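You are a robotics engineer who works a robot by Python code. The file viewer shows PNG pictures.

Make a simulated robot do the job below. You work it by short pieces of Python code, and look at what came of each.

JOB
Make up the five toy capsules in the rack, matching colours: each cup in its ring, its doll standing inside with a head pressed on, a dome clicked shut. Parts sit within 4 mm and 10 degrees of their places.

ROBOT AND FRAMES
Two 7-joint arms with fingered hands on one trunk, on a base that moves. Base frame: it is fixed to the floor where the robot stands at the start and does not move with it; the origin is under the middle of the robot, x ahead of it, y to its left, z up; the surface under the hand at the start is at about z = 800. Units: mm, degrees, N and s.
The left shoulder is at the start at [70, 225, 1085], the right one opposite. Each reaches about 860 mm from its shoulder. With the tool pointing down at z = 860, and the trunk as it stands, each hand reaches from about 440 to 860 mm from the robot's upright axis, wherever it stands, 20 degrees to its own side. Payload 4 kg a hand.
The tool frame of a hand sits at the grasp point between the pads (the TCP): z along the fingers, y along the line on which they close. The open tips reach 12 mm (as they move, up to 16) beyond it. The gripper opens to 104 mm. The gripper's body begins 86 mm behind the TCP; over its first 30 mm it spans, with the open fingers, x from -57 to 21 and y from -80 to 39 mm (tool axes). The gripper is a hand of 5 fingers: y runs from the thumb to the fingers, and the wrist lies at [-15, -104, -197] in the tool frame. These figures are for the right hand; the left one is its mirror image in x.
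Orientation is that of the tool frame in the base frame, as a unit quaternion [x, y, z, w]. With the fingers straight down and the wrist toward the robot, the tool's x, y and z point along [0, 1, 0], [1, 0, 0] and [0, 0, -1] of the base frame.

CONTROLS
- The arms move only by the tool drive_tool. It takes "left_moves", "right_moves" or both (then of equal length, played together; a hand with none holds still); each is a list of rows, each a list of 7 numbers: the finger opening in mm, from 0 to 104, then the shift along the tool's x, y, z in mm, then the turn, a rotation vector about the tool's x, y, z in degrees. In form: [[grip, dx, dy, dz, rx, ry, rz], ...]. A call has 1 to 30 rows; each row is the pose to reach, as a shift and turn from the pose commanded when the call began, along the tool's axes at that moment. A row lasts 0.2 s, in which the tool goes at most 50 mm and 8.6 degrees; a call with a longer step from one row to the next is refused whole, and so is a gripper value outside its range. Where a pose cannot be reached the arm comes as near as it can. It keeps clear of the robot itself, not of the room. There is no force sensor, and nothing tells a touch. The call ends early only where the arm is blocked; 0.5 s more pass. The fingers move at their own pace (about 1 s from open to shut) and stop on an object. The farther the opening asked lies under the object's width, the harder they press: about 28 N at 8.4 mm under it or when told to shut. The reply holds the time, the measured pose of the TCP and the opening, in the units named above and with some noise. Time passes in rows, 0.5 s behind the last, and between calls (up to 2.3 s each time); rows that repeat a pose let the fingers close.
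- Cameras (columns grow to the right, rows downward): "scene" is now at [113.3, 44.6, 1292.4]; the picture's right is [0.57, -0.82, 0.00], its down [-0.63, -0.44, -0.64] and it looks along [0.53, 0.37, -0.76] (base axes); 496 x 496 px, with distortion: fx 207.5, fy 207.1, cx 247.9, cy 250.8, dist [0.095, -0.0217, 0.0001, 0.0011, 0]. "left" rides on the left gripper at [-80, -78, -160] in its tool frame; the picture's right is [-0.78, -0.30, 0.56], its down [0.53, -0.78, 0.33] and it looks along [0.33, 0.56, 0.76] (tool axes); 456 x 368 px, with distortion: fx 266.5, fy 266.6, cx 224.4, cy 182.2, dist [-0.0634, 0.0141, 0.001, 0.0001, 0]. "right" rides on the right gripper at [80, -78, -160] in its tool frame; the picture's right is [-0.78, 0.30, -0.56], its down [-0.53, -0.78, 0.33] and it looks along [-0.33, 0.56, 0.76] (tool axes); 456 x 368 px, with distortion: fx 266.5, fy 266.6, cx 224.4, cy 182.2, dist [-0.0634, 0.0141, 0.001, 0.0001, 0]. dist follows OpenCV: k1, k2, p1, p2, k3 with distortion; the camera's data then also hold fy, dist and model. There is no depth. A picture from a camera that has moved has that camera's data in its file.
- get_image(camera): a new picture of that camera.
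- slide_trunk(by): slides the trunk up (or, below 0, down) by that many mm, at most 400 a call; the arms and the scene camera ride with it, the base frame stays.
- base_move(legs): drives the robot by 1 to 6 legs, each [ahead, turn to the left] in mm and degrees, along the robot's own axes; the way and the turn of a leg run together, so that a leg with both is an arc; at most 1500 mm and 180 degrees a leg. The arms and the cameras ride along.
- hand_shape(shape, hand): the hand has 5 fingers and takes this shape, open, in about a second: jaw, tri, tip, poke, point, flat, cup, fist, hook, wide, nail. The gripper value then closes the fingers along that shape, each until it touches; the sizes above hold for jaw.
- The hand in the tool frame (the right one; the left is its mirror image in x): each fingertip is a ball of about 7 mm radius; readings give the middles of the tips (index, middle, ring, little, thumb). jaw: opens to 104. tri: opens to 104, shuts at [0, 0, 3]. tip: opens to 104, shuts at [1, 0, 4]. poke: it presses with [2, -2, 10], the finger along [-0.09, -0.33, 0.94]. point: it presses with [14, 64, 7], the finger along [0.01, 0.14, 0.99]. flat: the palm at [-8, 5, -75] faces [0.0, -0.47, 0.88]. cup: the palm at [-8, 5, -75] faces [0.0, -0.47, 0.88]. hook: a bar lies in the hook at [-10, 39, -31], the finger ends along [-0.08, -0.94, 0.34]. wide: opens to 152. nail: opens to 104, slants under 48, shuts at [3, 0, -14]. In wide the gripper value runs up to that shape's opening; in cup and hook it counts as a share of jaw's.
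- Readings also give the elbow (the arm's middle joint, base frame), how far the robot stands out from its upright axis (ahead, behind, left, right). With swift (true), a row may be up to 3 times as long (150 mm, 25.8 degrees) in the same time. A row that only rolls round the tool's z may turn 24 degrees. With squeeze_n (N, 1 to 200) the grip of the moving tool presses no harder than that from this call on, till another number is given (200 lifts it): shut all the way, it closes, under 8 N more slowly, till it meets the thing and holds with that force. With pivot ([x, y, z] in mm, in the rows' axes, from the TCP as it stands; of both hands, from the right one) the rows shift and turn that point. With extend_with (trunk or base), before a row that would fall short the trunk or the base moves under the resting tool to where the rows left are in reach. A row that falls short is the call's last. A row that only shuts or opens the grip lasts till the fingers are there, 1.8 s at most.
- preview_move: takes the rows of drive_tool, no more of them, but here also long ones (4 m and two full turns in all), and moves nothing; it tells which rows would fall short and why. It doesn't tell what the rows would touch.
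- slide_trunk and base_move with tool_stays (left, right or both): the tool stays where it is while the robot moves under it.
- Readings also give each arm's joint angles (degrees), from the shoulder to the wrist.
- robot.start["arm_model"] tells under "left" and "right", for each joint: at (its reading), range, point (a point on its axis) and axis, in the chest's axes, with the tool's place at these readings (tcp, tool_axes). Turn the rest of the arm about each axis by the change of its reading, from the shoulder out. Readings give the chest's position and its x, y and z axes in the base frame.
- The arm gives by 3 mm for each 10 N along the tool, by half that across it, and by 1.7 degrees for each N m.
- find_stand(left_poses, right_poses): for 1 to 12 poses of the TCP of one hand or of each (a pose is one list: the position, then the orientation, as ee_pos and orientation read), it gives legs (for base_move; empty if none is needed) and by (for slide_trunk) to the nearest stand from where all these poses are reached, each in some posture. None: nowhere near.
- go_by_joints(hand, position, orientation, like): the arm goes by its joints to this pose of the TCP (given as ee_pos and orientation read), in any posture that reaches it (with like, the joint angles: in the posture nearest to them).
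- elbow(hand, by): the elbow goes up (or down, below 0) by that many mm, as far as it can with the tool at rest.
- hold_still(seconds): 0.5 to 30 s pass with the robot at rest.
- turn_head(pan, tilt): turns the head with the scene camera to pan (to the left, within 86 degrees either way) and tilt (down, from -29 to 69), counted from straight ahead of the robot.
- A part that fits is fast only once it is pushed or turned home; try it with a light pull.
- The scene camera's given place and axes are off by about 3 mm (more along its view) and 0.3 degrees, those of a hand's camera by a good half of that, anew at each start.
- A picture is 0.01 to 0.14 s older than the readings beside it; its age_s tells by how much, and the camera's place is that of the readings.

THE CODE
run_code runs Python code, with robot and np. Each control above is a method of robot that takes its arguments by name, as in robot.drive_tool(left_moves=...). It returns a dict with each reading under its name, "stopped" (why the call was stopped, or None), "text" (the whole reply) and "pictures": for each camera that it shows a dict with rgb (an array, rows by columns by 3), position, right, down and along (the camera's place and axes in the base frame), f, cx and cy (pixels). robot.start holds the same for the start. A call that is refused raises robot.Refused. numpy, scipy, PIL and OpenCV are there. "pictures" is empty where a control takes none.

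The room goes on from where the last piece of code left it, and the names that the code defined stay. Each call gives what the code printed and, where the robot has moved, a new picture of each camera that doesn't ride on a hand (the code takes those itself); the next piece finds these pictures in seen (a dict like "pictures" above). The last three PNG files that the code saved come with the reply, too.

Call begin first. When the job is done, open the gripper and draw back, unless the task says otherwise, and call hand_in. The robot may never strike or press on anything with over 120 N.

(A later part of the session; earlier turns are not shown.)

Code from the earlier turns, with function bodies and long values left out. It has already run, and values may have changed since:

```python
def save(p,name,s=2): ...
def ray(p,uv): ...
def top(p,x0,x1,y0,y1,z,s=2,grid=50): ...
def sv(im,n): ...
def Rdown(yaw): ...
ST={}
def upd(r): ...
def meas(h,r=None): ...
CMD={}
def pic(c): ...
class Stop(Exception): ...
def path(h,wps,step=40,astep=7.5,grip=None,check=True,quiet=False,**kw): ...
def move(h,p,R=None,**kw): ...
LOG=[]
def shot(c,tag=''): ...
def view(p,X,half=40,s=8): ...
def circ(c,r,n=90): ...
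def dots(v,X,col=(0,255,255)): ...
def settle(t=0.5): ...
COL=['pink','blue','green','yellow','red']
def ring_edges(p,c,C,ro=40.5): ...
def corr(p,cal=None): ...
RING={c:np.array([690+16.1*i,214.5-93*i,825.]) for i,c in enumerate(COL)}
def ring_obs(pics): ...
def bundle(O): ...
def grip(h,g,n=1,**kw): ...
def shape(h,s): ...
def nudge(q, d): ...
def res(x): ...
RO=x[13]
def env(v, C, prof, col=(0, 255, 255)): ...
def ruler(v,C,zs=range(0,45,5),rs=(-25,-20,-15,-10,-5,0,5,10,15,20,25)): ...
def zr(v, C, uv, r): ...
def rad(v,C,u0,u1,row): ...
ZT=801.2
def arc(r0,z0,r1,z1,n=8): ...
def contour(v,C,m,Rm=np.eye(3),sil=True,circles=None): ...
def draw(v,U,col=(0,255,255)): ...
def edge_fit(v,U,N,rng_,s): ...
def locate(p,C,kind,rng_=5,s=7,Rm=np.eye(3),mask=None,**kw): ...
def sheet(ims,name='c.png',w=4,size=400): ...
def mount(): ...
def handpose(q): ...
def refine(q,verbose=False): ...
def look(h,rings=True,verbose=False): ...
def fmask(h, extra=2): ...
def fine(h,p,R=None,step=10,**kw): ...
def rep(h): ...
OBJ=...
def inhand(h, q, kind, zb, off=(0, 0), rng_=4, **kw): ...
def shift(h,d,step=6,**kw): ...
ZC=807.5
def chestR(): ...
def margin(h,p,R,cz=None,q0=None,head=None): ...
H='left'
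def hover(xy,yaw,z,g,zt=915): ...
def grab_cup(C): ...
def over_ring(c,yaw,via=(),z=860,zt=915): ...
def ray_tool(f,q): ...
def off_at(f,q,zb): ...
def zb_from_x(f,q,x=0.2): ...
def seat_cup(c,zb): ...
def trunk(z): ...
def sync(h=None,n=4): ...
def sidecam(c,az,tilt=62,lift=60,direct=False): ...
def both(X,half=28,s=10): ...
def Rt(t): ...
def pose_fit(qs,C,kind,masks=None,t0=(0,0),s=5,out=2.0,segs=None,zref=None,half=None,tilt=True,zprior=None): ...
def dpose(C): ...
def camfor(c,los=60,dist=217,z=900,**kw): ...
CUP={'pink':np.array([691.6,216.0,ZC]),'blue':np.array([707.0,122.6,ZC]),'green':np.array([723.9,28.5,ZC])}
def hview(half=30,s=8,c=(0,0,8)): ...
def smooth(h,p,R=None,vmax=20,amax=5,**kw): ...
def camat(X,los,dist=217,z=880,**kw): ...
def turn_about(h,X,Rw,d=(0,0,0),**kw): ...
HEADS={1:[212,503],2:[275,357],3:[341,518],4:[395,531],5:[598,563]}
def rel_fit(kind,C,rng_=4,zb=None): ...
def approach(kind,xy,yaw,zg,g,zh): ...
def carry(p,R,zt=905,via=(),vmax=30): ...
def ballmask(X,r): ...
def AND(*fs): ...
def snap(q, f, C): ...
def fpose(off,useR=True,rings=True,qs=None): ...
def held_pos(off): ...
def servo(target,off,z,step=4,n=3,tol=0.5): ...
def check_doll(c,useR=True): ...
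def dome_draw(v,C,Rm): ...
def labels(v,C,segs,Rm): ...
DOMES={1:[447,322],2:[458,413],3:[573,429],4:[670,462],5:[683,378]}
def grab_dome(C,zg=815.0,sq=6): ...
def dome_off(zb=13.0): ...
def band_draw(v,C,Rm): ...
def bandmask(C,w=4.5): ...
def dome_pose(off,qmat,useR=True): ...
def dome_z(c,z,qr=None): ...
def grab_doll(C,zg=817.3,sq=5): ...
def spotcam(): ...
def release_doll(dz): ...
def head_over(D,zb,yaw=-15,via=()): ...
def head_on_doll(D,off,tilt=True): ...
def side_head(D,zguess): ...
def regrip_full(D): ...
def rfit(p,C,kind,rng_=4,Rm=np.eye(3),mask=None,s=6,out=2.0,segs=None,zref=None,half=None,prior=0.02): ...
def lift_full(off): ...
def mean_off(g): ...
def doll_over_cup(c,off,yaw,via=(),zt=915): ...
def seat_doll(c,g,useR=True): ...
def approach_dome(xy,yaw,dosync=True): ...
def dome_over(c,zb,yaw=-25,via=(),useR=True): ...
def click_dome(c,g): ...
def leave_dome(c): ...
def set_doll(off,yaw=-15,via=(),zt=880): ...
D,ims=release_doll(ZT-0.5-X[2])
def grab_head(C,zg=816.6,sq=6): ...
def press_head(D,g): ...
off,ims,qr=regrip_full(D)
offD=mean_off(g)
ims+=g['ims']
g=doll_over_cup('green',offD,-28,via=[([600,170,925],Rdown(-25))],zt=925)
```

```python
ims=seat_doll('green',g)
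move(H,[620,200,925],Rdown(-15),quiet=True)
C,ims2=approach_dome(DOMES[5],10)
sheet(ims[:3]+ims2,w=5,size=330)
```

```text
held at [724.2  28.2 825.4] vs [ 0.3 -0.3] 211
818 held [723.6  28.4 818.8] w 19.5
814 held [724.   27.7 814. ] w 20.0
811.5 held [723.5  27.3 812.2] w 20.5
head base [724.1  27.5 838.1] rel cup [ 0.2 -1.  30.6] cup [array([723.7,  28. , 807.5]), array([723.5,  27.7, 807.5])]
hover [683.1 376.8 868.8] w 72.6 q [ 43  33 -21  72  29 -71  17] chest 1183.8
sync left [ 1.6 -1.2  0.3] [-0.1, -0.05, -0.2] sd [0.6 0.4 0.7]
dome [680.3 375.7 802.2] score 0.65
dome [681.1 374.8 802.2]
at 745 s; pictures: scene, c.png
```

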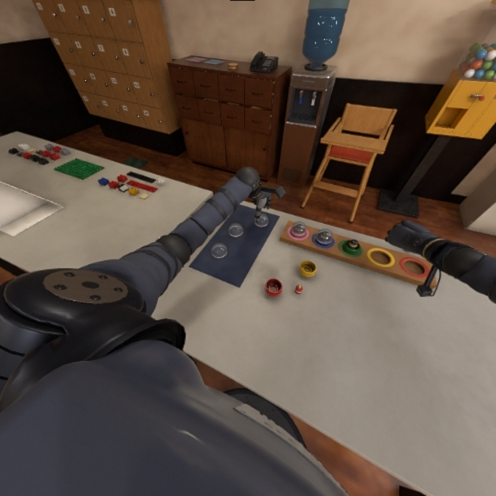

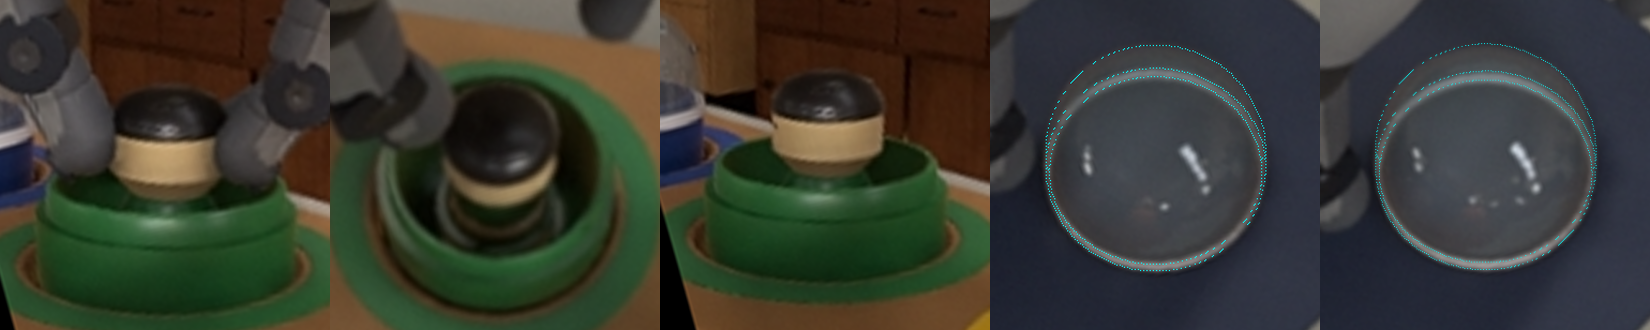

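```python
CUP['green']=np.array([723.6,27.9,ZC])
ims,offM=grab_dome(C)
g=dome_over('green',offM[2]-0.3,yaw=-28,via=[([620,200,910],Rdown(-15))])
sheet(ims[2:]+g['ims'],size=540)
```

```text
before [-0.   0.5 12.2]
left at [680.2 375.9 813.4] err [-0.2  0.7 -1.6] w 51.1 tips [[-9.8, 32.4, 3.8], [8.9, 32.6, 4.4], [0.5, -34.3, 3.0]]
left at [679.2 375.4 819.1] err [-1.2  0.2 -0.9] w 50.7 tips [[-9.5, 33.4, 3.6], [8.9, 32.6, 4.4], [0.5, -34.3, 3.0]]
dome off [-0.8  1.8 11.9] zb by x 13.938861837294468
dome by hand [723.1  29.7 866.7] tri [723.2  30.  866.5] fit [723.1  30.3 867. ] tilt [ 1.6 -0.5] off [-0.3  1.6 11.6] hand-cmd [-0.5  1.8 -1.3] w 50.6
at 763 s; pictures: scene, c.png
```

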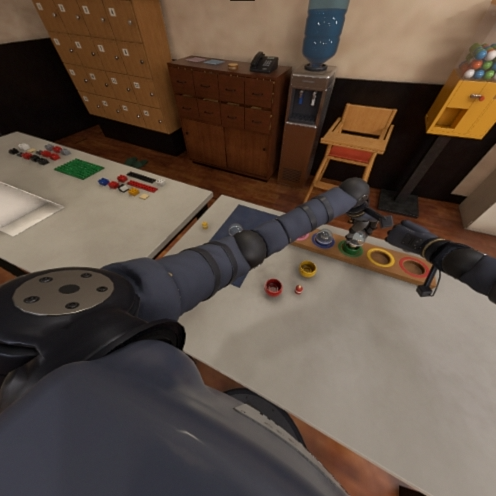

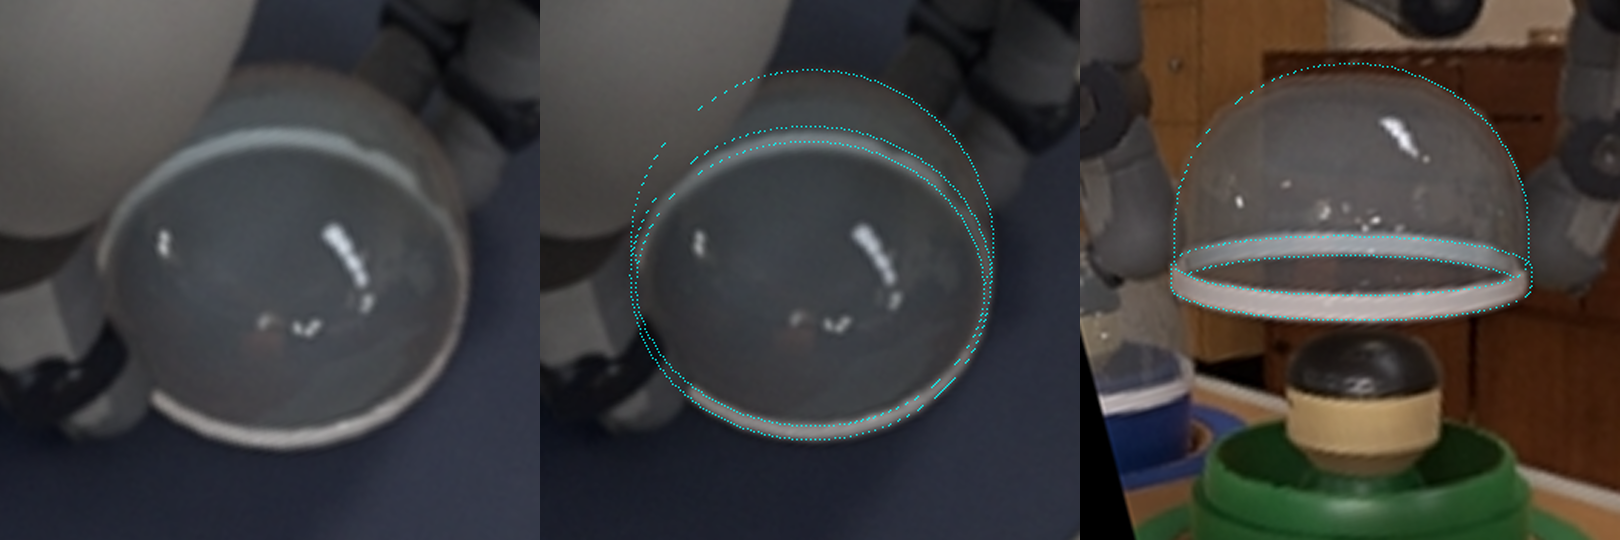

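```python
ims=click_dome('green',g); sheet(ims,size=540)
```

```text
held at [724.1  27.5 842.4] vs [ 0.5 -0.4] 229
838 by hand [724.2  27.2 838.3] seen [723.6  27.9 838.5] w 50.3
835 by hand [724.5  27.1 835. ] seen [723.8  27.8 835. ] w 50.3
832.5 by hand [724.7  27.2 833.5] seen [724.   27.6 833.7] w 50.3
829 by hand [724.   27.8 832.4] seen [723.6  27.9 833.4] w 48.6
825.5 by hand [724.3  27.8 831.7] seen [723.7  27.8 833.3] w 49.0
pull [723.8  27.8 836.5]
back [723.3  28.1 834.1]
at 778 s; pictures: scene, c.png
```

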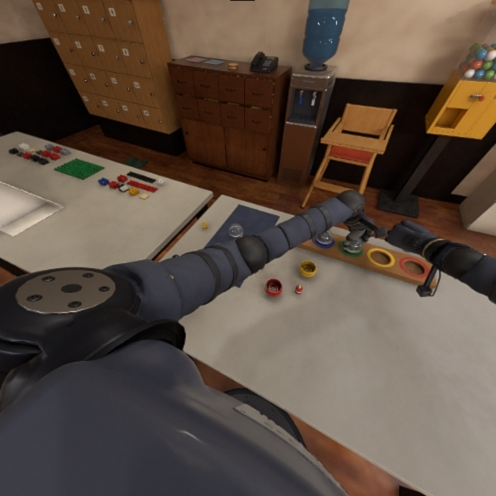

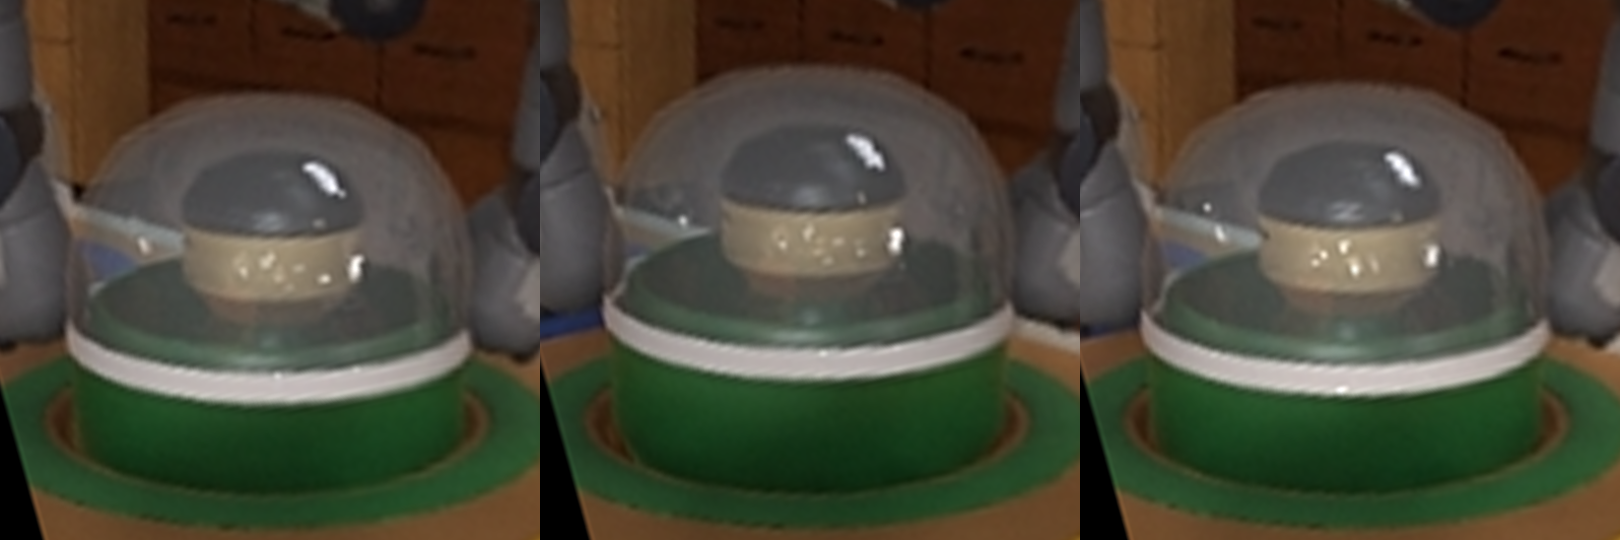

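```python
shift(H,[0,0,-0.8]); im=leave_dome('green')
move(H,[520,300,1000],Rdown(-20),quiet=True)
path('right',[(CMD['right'][0]+[0,0,80],None),([520,-300,1020],Rdown(20))],quiet=True)
ims=[]
for pan,tilt in ((0,69),(-60,60),(-86,45),(86,55)):
    upd(robot.turn_head(pan=pan,tilt=tilt)); ims.append(pic('scene')['rgb'])
upd(robot.turn_head(pan=10,tilt=50))
sheet(ims,w=2,size=700); print(ST['stands out'])
```

```text
dome [723.2  28.2 833.6] ring [723.3  28.5 821.4]
[593.0, 270.0, 542.0, 607.0]
at 798 s; pictures: scene, c.png
```

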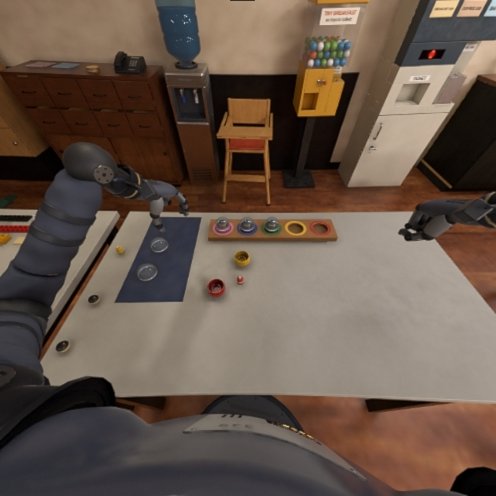

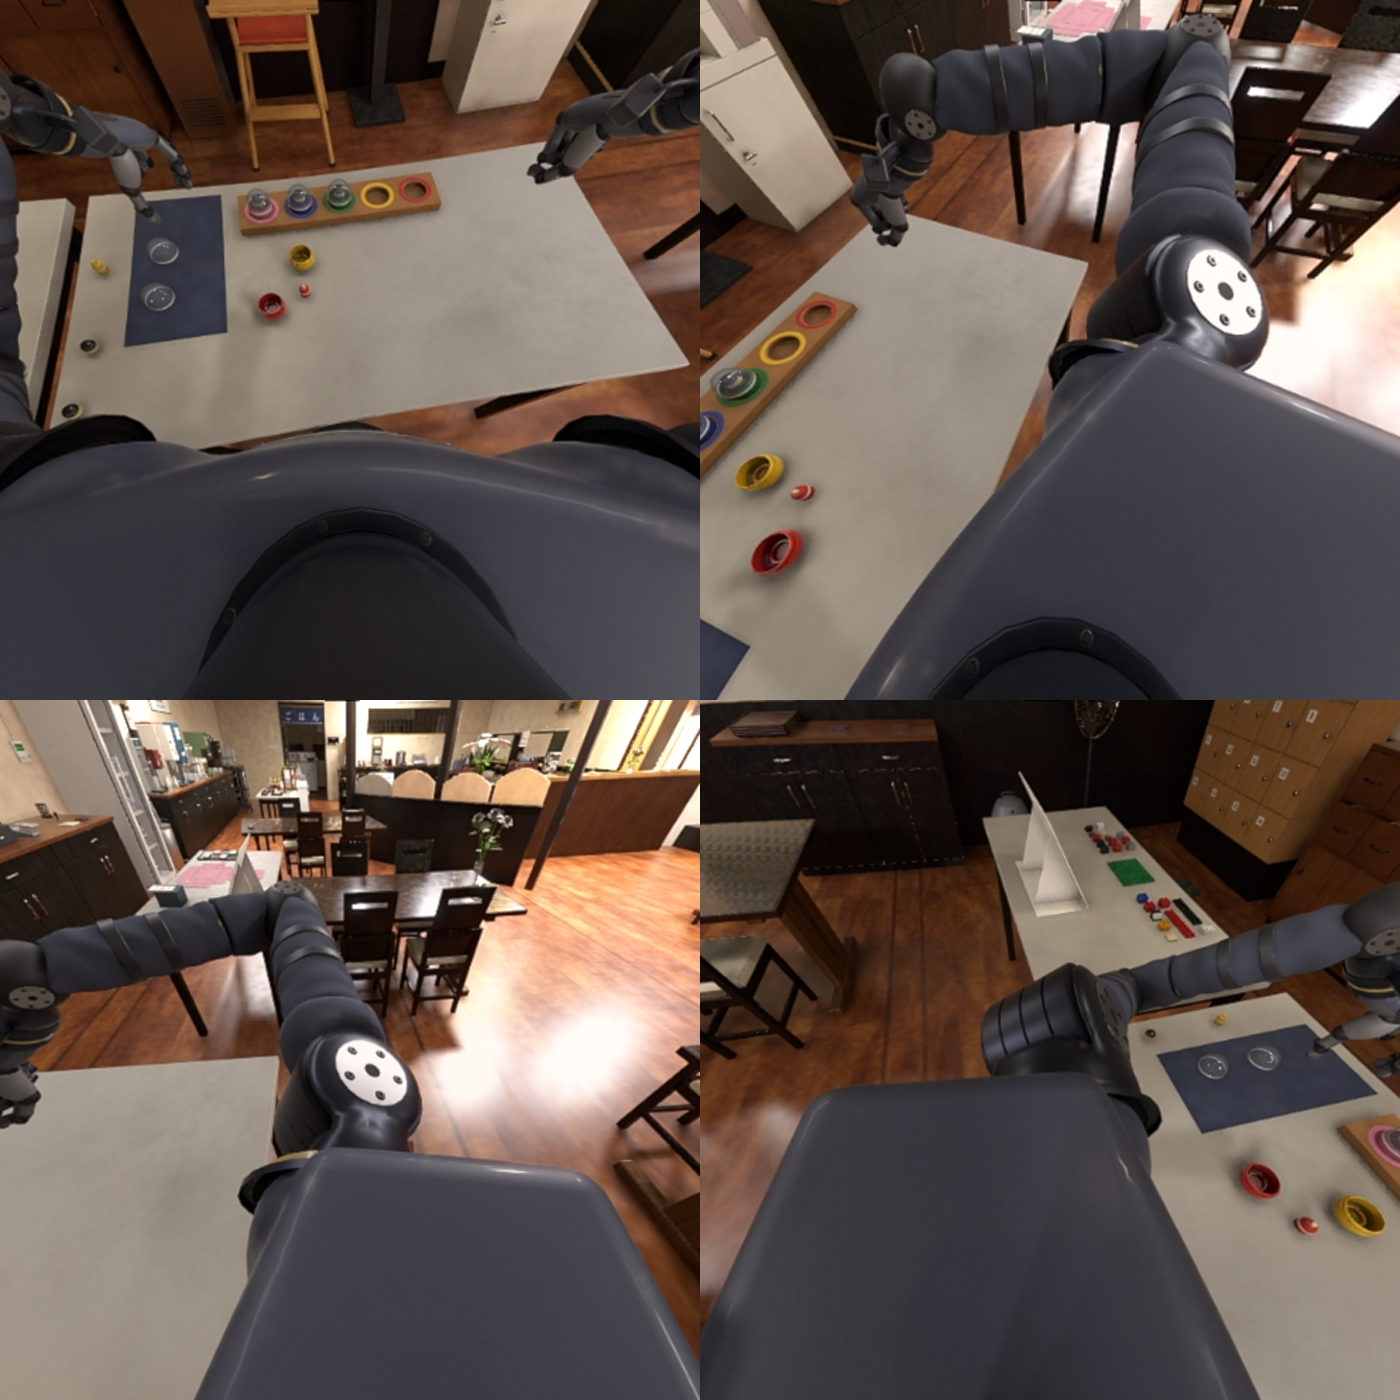

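```python
print(ST['left_elbow'],ST['right_elbow'],ST['robot x, y, heading'])
def base(legs):
    r=upd(robot.base_move(legs=[[float(a_),float(b_)] for a_,b_ in legs])); print(r['robot x, y, heading'],r['chest position'],r['stopped'],r['stands out'])
    for h in ('left','right'): CMD[h]=meas(h)
    if r['stopped']: raise Stop(r['text'])
base([[-80,0]]); base([[0,-35]])
upd(robot.turn_head(pan=-86,tilt=40)); a_=pic('scene'); sv(a_['rgb'].repeat(2,0).repeat(2,1),'a.png')
print(ST['left_elbow'],ST['right_elbow'])
```

```text
[212.6, 463.2, 1004.1] [177.2, -534.5, 1226.0] [-2.6, 0.6, -0.4]
[-79.2, -0.2, -0.0] [-77.6, 0.5, 1184.5] None [594.0, 270.0, 542.0, 607.0]
[-79.2, 2.0, -34.9] [-80.7, 0.2, 1185.6] None [594.0, 270.0, 543.0, 607.0]
[356.0, 261.1, 1003.1] [-238.7, -540.0, 1225.4]
at 804 s; pictures: scene, a.png
```

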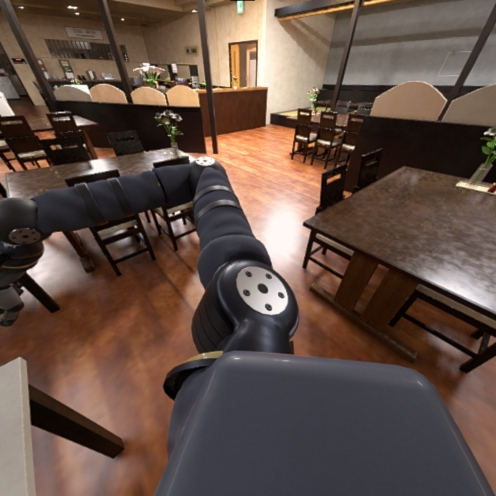

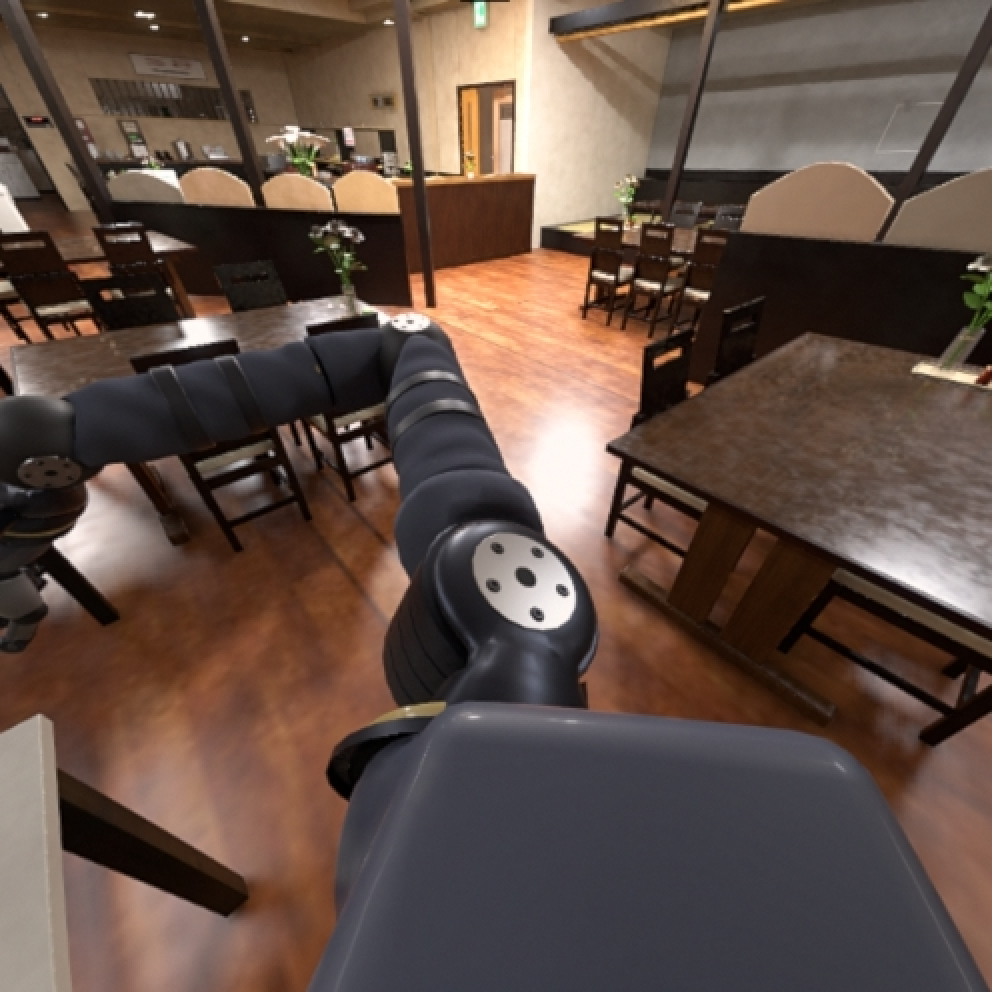

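```python
base([[0,-45]]); base([[182,0]]); base([[0,80]])
x,y,hd=ST['robot x, y, heading']; want=0.172*(-y)-2-x; print(want)
base([[want,0]])
upd(robot.turn_head(pan=20,tilt=52))
q=corr(shot('left')); q2=refine(q,True)
for c in COL:
    E=ring_edges(q,c,RING[c],RO); print(c,len(E))
v=view(q,RING['yellow'],120,3)
for c in COL: dots(v,circ(RING[c],RO,40))
sheet([v['rgb'],q['rgb']],size=700)
```

```text
[-80.5, 2.0, -79.1] [-79.9, 1.0, 1184.4] None [594.0, 270.0, 542.0, 607.0]
[-44.9, -178.9, -79.4] [-46.5, -178.9, 1186.0] None [593.0, 270.0, 542.0, 607.0]
[-47.2, -178.7, -1.3] [-45.9, -180.2, 1184.9] None [593.0, 270.0, 542.0, 608.0]
75.93639999999999
[31.8, -183.4, -0.9] [29.0, -180.4, 1184.7] None [592.0, 270.0, 543.0, 607.0]
   ring fix [0.37, -0.75, 0.47, 0.0, -0.01, -0.08] 314 rms 0.18
pink 39
blue 80
green 62
yellow 66
red 52
at 817 s; pictures: scene, c.png
```

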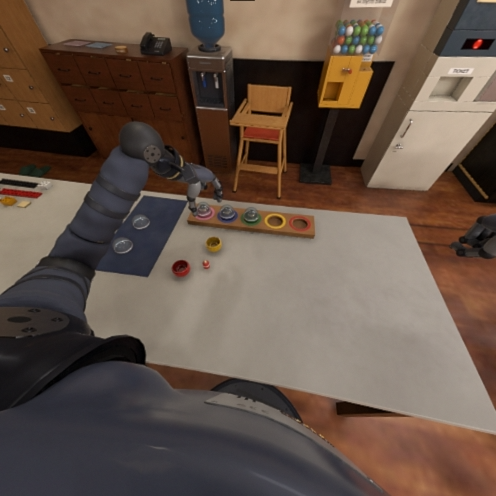

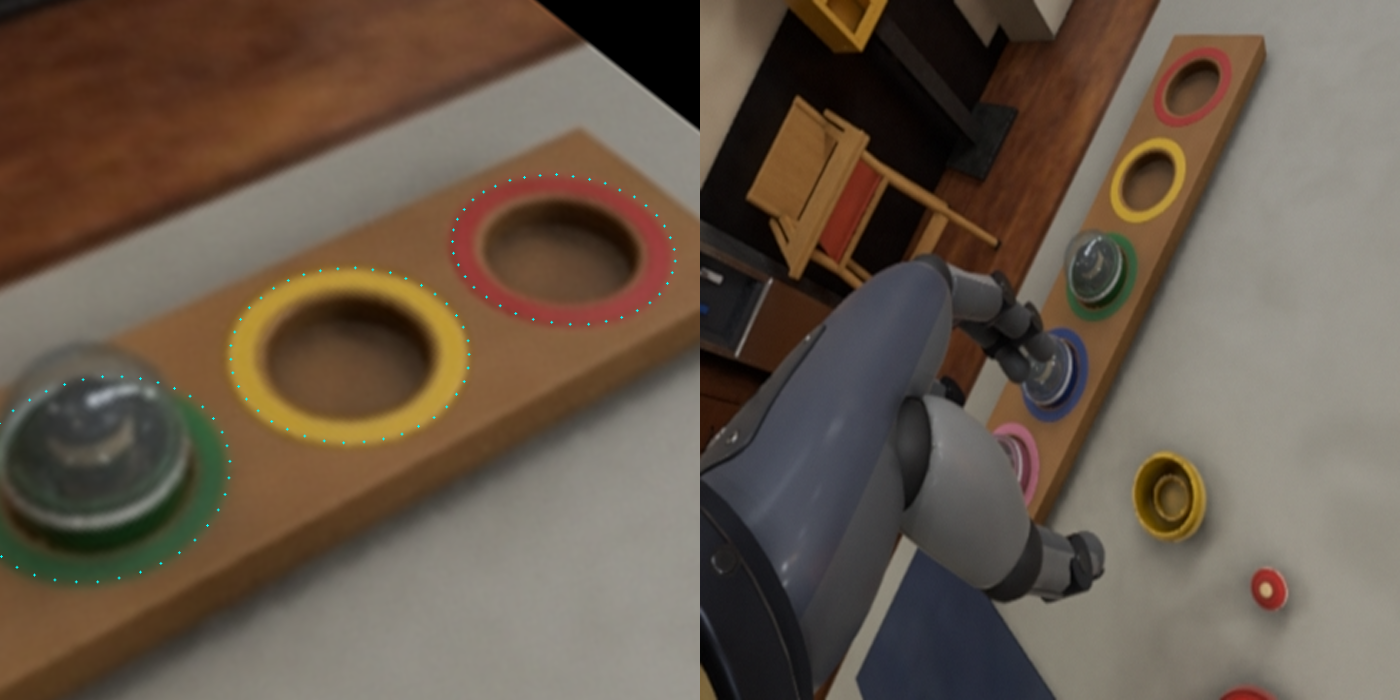

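```python
sync()
hover(OBJ['cup_yellow'],-5,875,70)
q=look(H); f=locate(q,OBJ['cup_yellow']+[ZT],'cup',6,mask=fmask(H)); print(f['C'],f['score'])
if np.linalg.norm(f['C'][:2]-OBJ['cup_yellow'])>4: sheet([f['im']]); raise Stop('cup moved?')
im0=f['im']; im1=grab_cup(f['C'])
f=over_ring('yellow',-15)
sheet([im0,im1,f['im']],size=500)
```

```text
sync left [ 1.7 -0.3 -1.1] [0.02, 0.09, 0.06] sd [0.6 0.5 0.4]
hover [556.7 112.8 875.1] w 69.3 q [ 16  43 -12 114  36 -80  22] chest 1184.9
[555.3 113.1 801.2] 0.46720732611276106
low look [555.  113.  801.2] [555.5 112.9 849. ]
left at [552.9 111.6 828.1] err [-3.3 -1.4 -0.4] w 48.7 tips [[-8.8, 31.5, 4.5], [9.1, 31.9, 4.2], [0.2, -32.4, 3.0]]
off [ 0.7  1.  27.2]
left at [741.1 -66.9 859.6] err [ 0.1 -1.3 -0.4] w 48.7 tips [[-8.9, 30.8, 4.1], [9.1, 31.9, 4.2], [0.2, -32.4, 3.0]]
cup [741.1 -65.3 831.5] off [ 1.   0.6 27.5] ring [739.5 -65.1 821.4] 189 [ 50.  12. -34.  66.  27. -69.  12.]
at 832 s; pictures: scene, c.png
```

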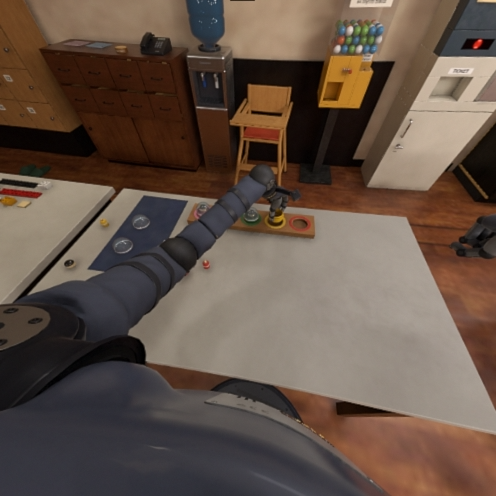

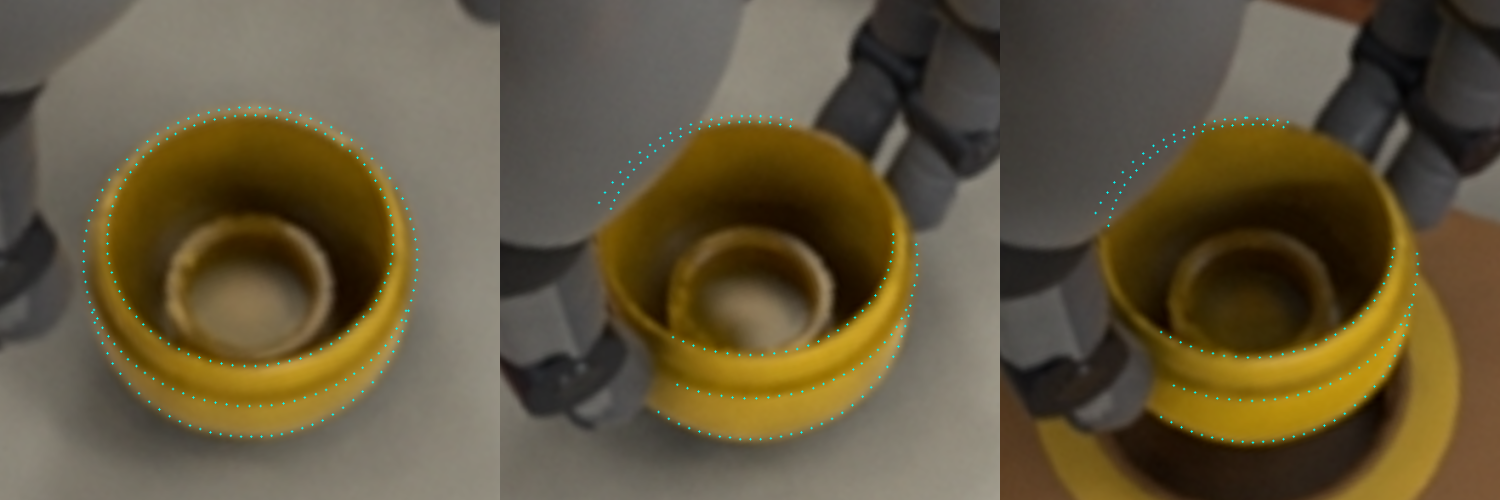

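```python
ims=seat_cup('yellow',26.7)
move(H,[560,50,925],Rdown(-15),quiet=True)
hover(OBJ['cup_red'],-15,875,70); sync()
q=look(H); f=locate(q,OBJ['cup_red']+[ZT],'cup',6,mask=fmask(H)); print(f['C'],f['score'])
if np.linalg.norm(f['C'][:2]-OBJ['cup_red'])>5: sheet([f['im']]); raise Stop('cup moved?')
im1=grab_cup(f['C'])
f=over_ring('red',-25)
sheet(ims[1:]+[im1,f['im']],size=500)
```

```text
off [ 0.7  0.2 26.7] zb by x 25.76194972877647
err [ 0.6 -0.1  0. ]
down [739.6 -65.6 808.6] [ 0.9  0.3 26.7]
seated [739.7 -64.7 807.5] [  0.2   0.5 -13.9] 0.4857322778562194
hover [427.  168.4 874.8] w 69.1 q [-22  48  22 131  53 -73   4] chest 1184.9
sync left [-0.1 -0.5 -0.6] [-0.09, -0.08, 0.08] sd [0.7 0.6 0.7]
[426.6 170.1 801.2] 0.49046724046734425
low look [427.1 169.9 801.2] [426.3 171.6 851.7]
left at [428.  170.4 829.2] err [0.2 0.7 0.7] w 48.9 tips [[-8.7, 30.9, 3.6], [8.5, 31.7, 3.7], [-0.7, -33.0, 3.5]]
off [-0.4  0.5 29.6]
left at [ 756.8 -158.2  861. ] err [-0.2  1.2  1. ] w 38.4 tips [[-8.2, 27.0, 4.5], [9.3, 26.7, 4.2], [0.0, -27.8, 3.4]]
cup [ 749.6 -161.3  832.9] off [-5.1 -4.6 27.5] ring [ 755.6 -158.7  821.4] 91 [ 58.   2. -38.  51.  31. -63.   4.]
at 859 s; pictures: scene, c.png
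```

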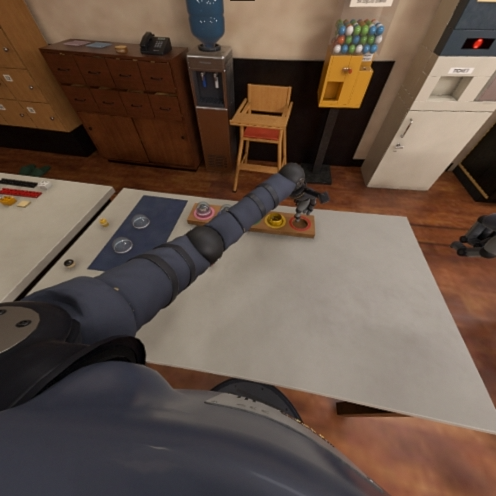

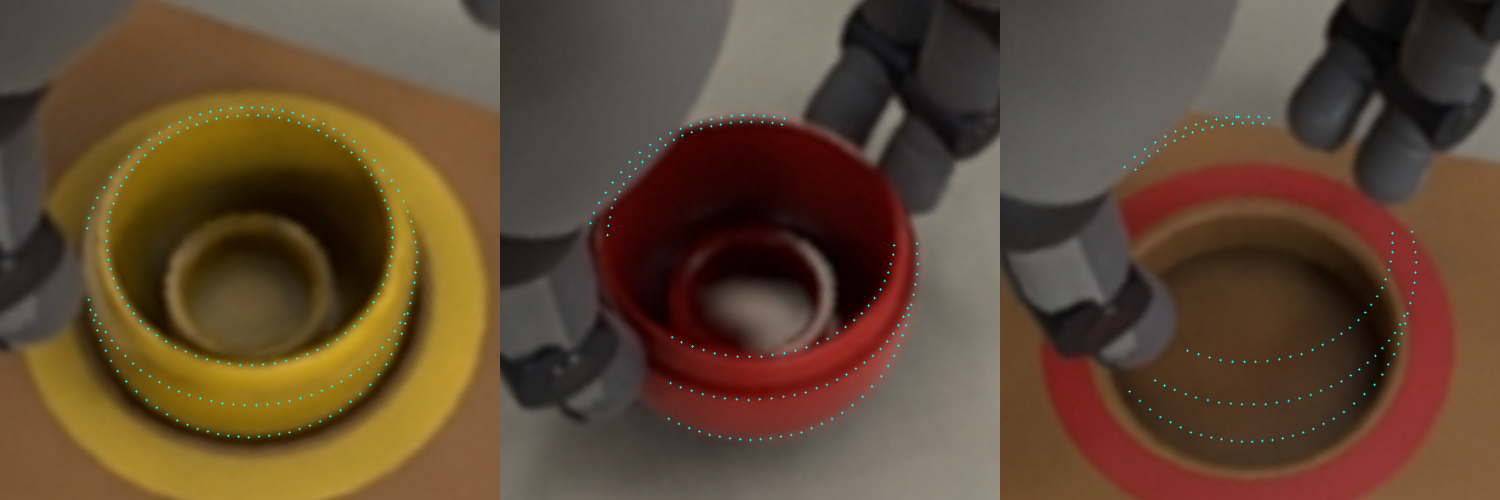

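```python
fine(H,CMD[H][0]+[0,0,80],step=20,grip=70)
move(H,[560,60,1000],Rdown(-15),quiet=True); settle()
ql=look(H); sc=pic('scene'); save(ql,'a.png'); sv(top(sc,300,850,-300,400,810,1.6),'t.png')
```

```text
at 863 s; pictures: scene, a.png, t.png
```

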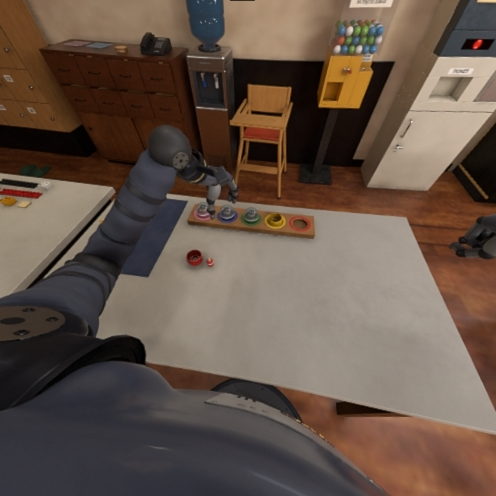

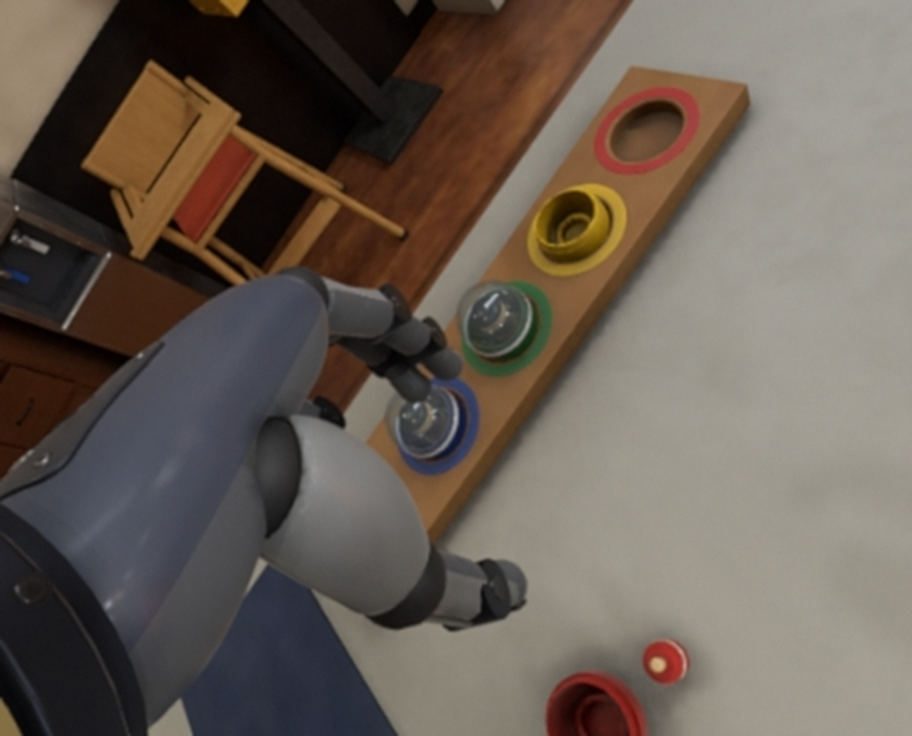

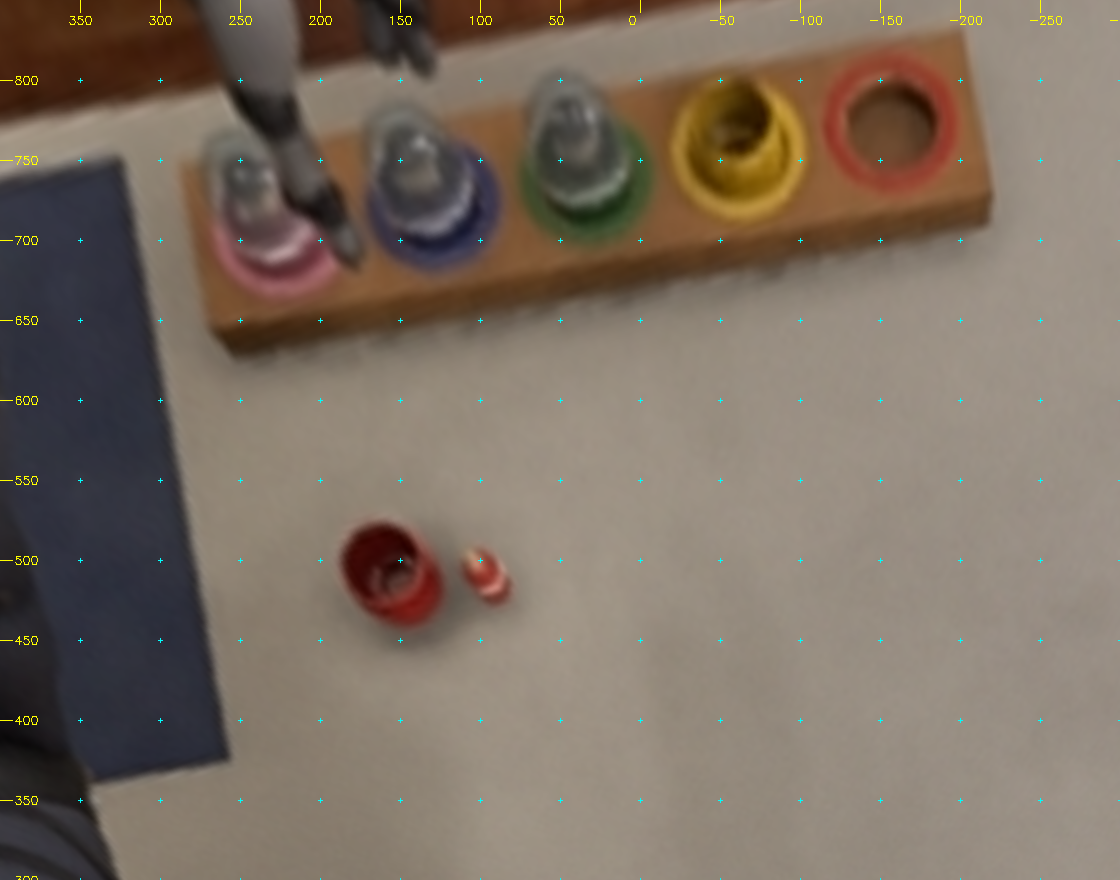

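```python
hover([478,146],0,875,70); sync()
q=look(H); f=locate(q,[478,146,ZT],'cup',9,mask=fmask(H)); print(f['C'],f['score'])
fd=rfit(q,[477,88,ZT],'doll',7,prior=0); print(fd['C'])
sheet([f['im'],fd['im'],q['rgb']],size=540)
```

```text
hover [477.3 146.6 874.7] w 72.0 q [ -4  46   4 128  36 -81  25] chest 1185.0
sync left [0.3 0.4 1. ] [0.29, 0.08, -0.19] sd [0.4 0.7 0.9]
[480.3 149.2 801.2] 0.4579973150308455
[483.4  94.9 801.2]
at 869 s; pictures: scene, c.png
```

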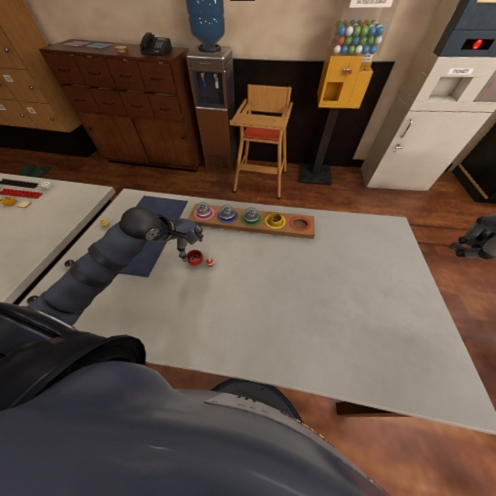

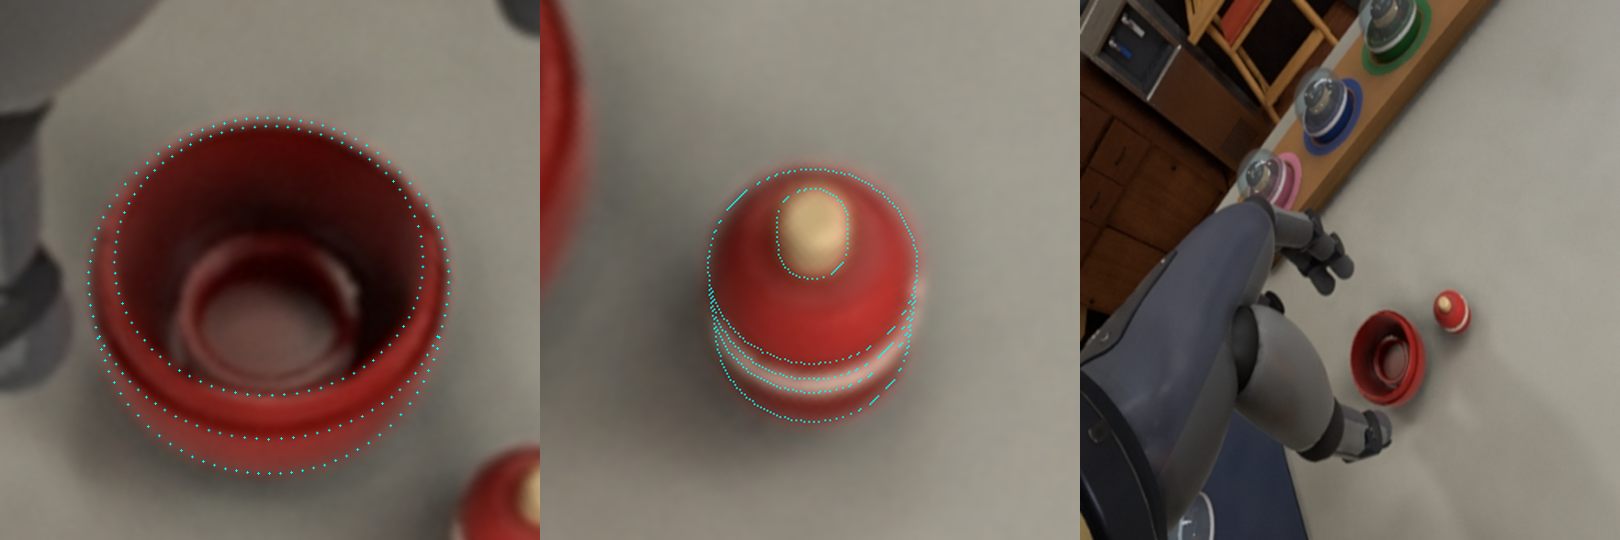

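```python
OBJ['doll_red']=list(fd['C'][:2]); C=f['C']
R=CMD[H][1]; p=np.r_[C[:2],0]-R[:,1]*0.3
fine(H,p+[0,0,845]); fine(H,p+[0,0,826.8],step=6); settle(); q=look(H); f=locate(q,C,'cup',4,mask=fmask(H)); ph,Rh=handpose(q); print(Rh.T@(f['C']-ph),meas(H)[0])
grip(H,40,squeeze_n=9); settle(); rep(H); ims=[hview(42,6,(0,0,0))]
fine(H,p+[0,0,832],step=3); path(H,[(p+[0,10,832],None),(p+[-10,0,832],None),(p+[0,0,832],None)],step=10,quiet=True); settle(4); rep(H); ims.append(hview(42,6,(0,0,0)))
q=look(H); f=inhand(H,q,'cup',25.8); zb=zb_from_x(f,q); print(f['off'],zb)
sheet(ims+[f['im']],size=500)
```

```text
[ 1.1  1.8 26.6] [480.2 148.8 827. ]
left at [480.2 148.8 827. ] err [ 0.2 -0.4  0.2] w 47.6 tips [[-9.0, 29.7, 4.1], [8.9, 29.9, 4.6], [0.3, -34.0, 2.9]]
left at [479.  147.7 831.3] err [-1.  -1.5 -0.7] w 47.6 tips [[-9.0, 29.7, 4.1], [8.9, 29.9, 4.6], [0.3, -34.0, 2.9]]
[ 0.8 -1.1 25.8] 24.94594626069963
at 879 s; pictures: scene, c.png
```

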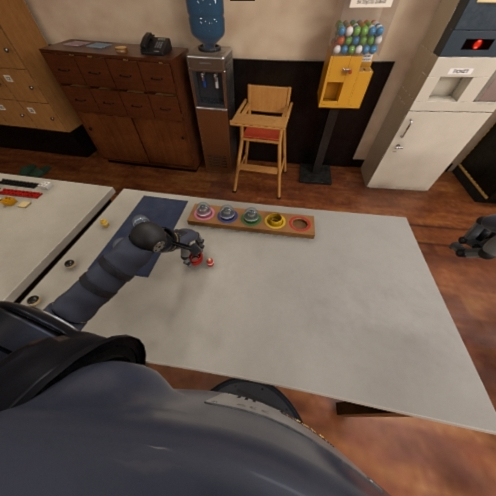

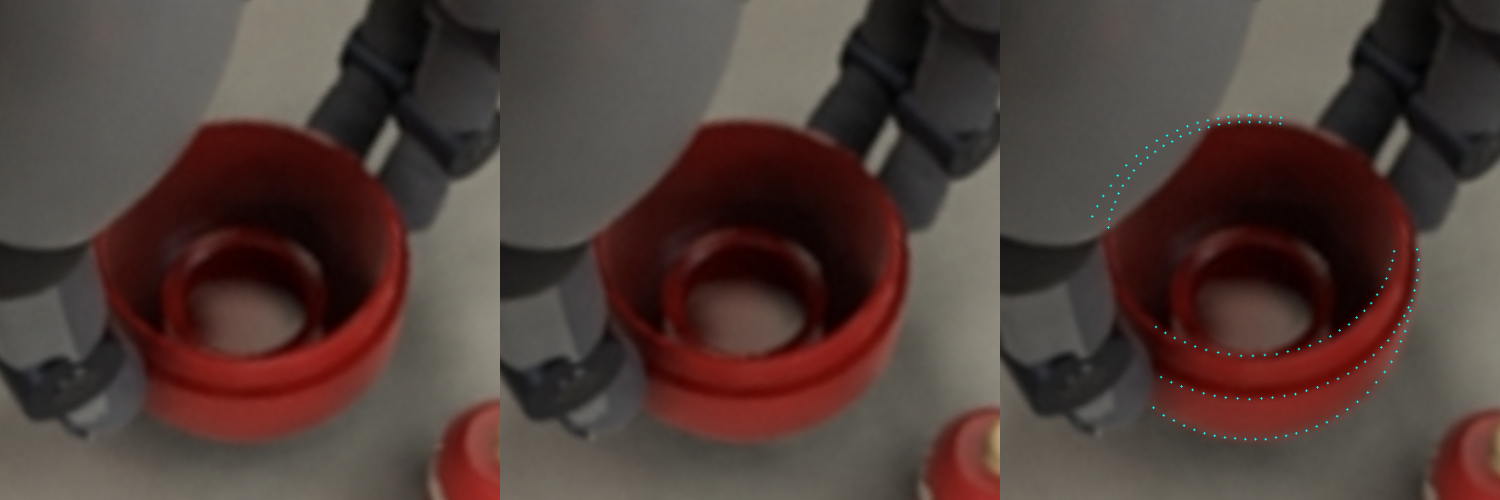

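```python
def chk(lo,hi):
    if not lo<ST['left_width']<hi: raise Stop('width %.1f'%ST['left_width'])
smooth(H,[570,140,850],vmax=15); chk(44,56)
smooth(H,[630,-160,865],Rdown(-25),vmax=20); chk(44,56)
R=Rdown(-25); smooth(H,np.r_[RING['red'][:2],860]+R[:,1]*1.1,vmax=15); settle(); chk(44,56); rep(H)
ims=seat_cup('red',25.7)
sheet(ims,size=500)
```

```text
left at [ 758.2 -158.9  859.4] err [ 1.6  0.3 -0.6] w 47.0 tips [[-9.0, 29.7, 4.1], [8.9, 29.9, 4.6], [-0.6, -35.4, 3.3]]
off [-0.2 -1.  25.7] zb by x 26.786288609242092
err [-0.7 -0.8  0. ]
down [ 756.3 -158.2  807.4] [ 0.5 -1.  25.7]
seated [ 756.7 -159.   807.5] [  1.1  -0.3 -13.9] 0.3842281848065139
at 899 s; pictures: scene, c.png
```

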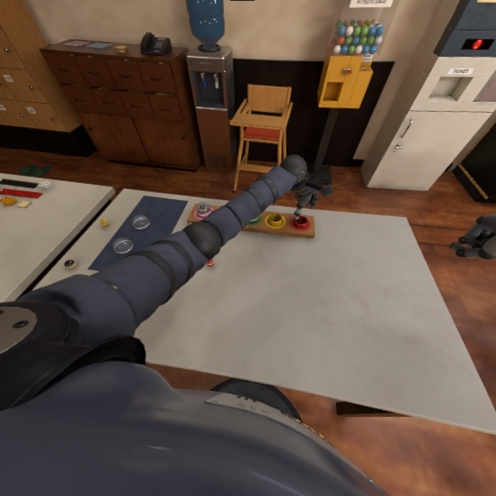

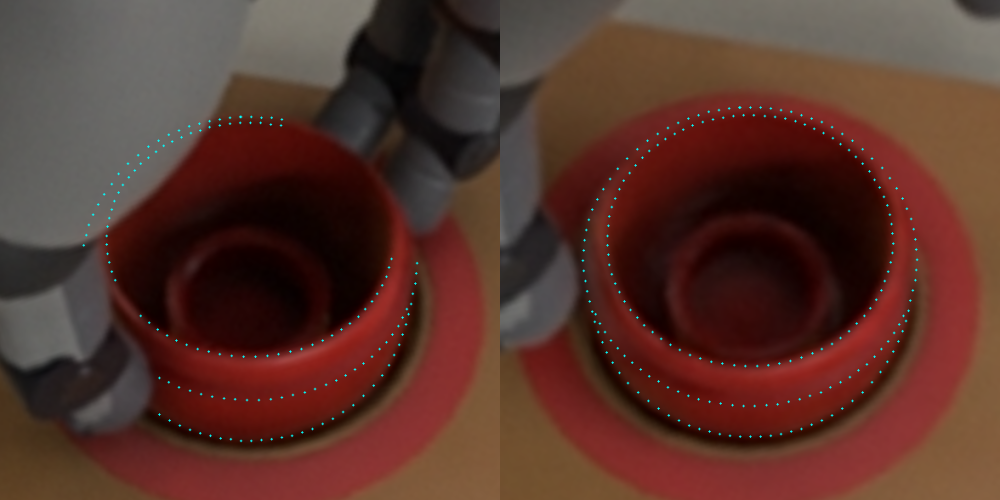

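```python
CUP['yellow']=np.array([739.7,-64.7,ZC]); CUP['red']=np.array([756.5,-158.8,ZC])
for k,xy in (('dollY',OBJ['doll_yellow']),('h3',HEADS[3]),('h1',HEADS[1]),('d2',DOMES[2]),('d3',DOMES[3])):
    print(k,[(yaw,int(min(margin(H,list(xy)+[z],Rdown(yaw))[0] for z in (815,915)))) for yaw in (0,20,40,60,80)])
fine(H,CMD[H][0]+[0,0,40],step=20,grip=34)
move(H,[520,200,930],Rdown(10),quiet=True)
C,ims=approach('doll',OBJ['doll_yellow'],45,818.5,34,853)
sheet(ims+[LOG[-1]['rgb']],size=500)
```

```text
dollY [(0, 25), (20, 45), (40, 54), (60, 44), (80, 32)]
h3 [(0, 34), (20, 34), (40, 35), (60, 32), (80, 24)]
h1 [(0, 24), (20, 28), (40, 30), (60, 28), (80, 22)]
d2 [(0, 38), (20, 37), (40, 38), (60, 30), (80, 23)]
d3 [(0, 51), (20, 51), (40, 43), (60, 31), (80, 19)]
hover [518.5 547.9 861.2] w 35.7 q [ 14  61   9  63  41 -62  20] chest 1183.3
sync left [-1.  -0.6 -1.7] [-0.1, 0.34, -0.12] sd [0.5 0.5 0.6]
doll [522.  545.5 801.2] score 0.36
doll [522.3 546.5 801.2] off [ 0.6  1.4 50.5]
at 911 s; pictures: scene, c.png
```

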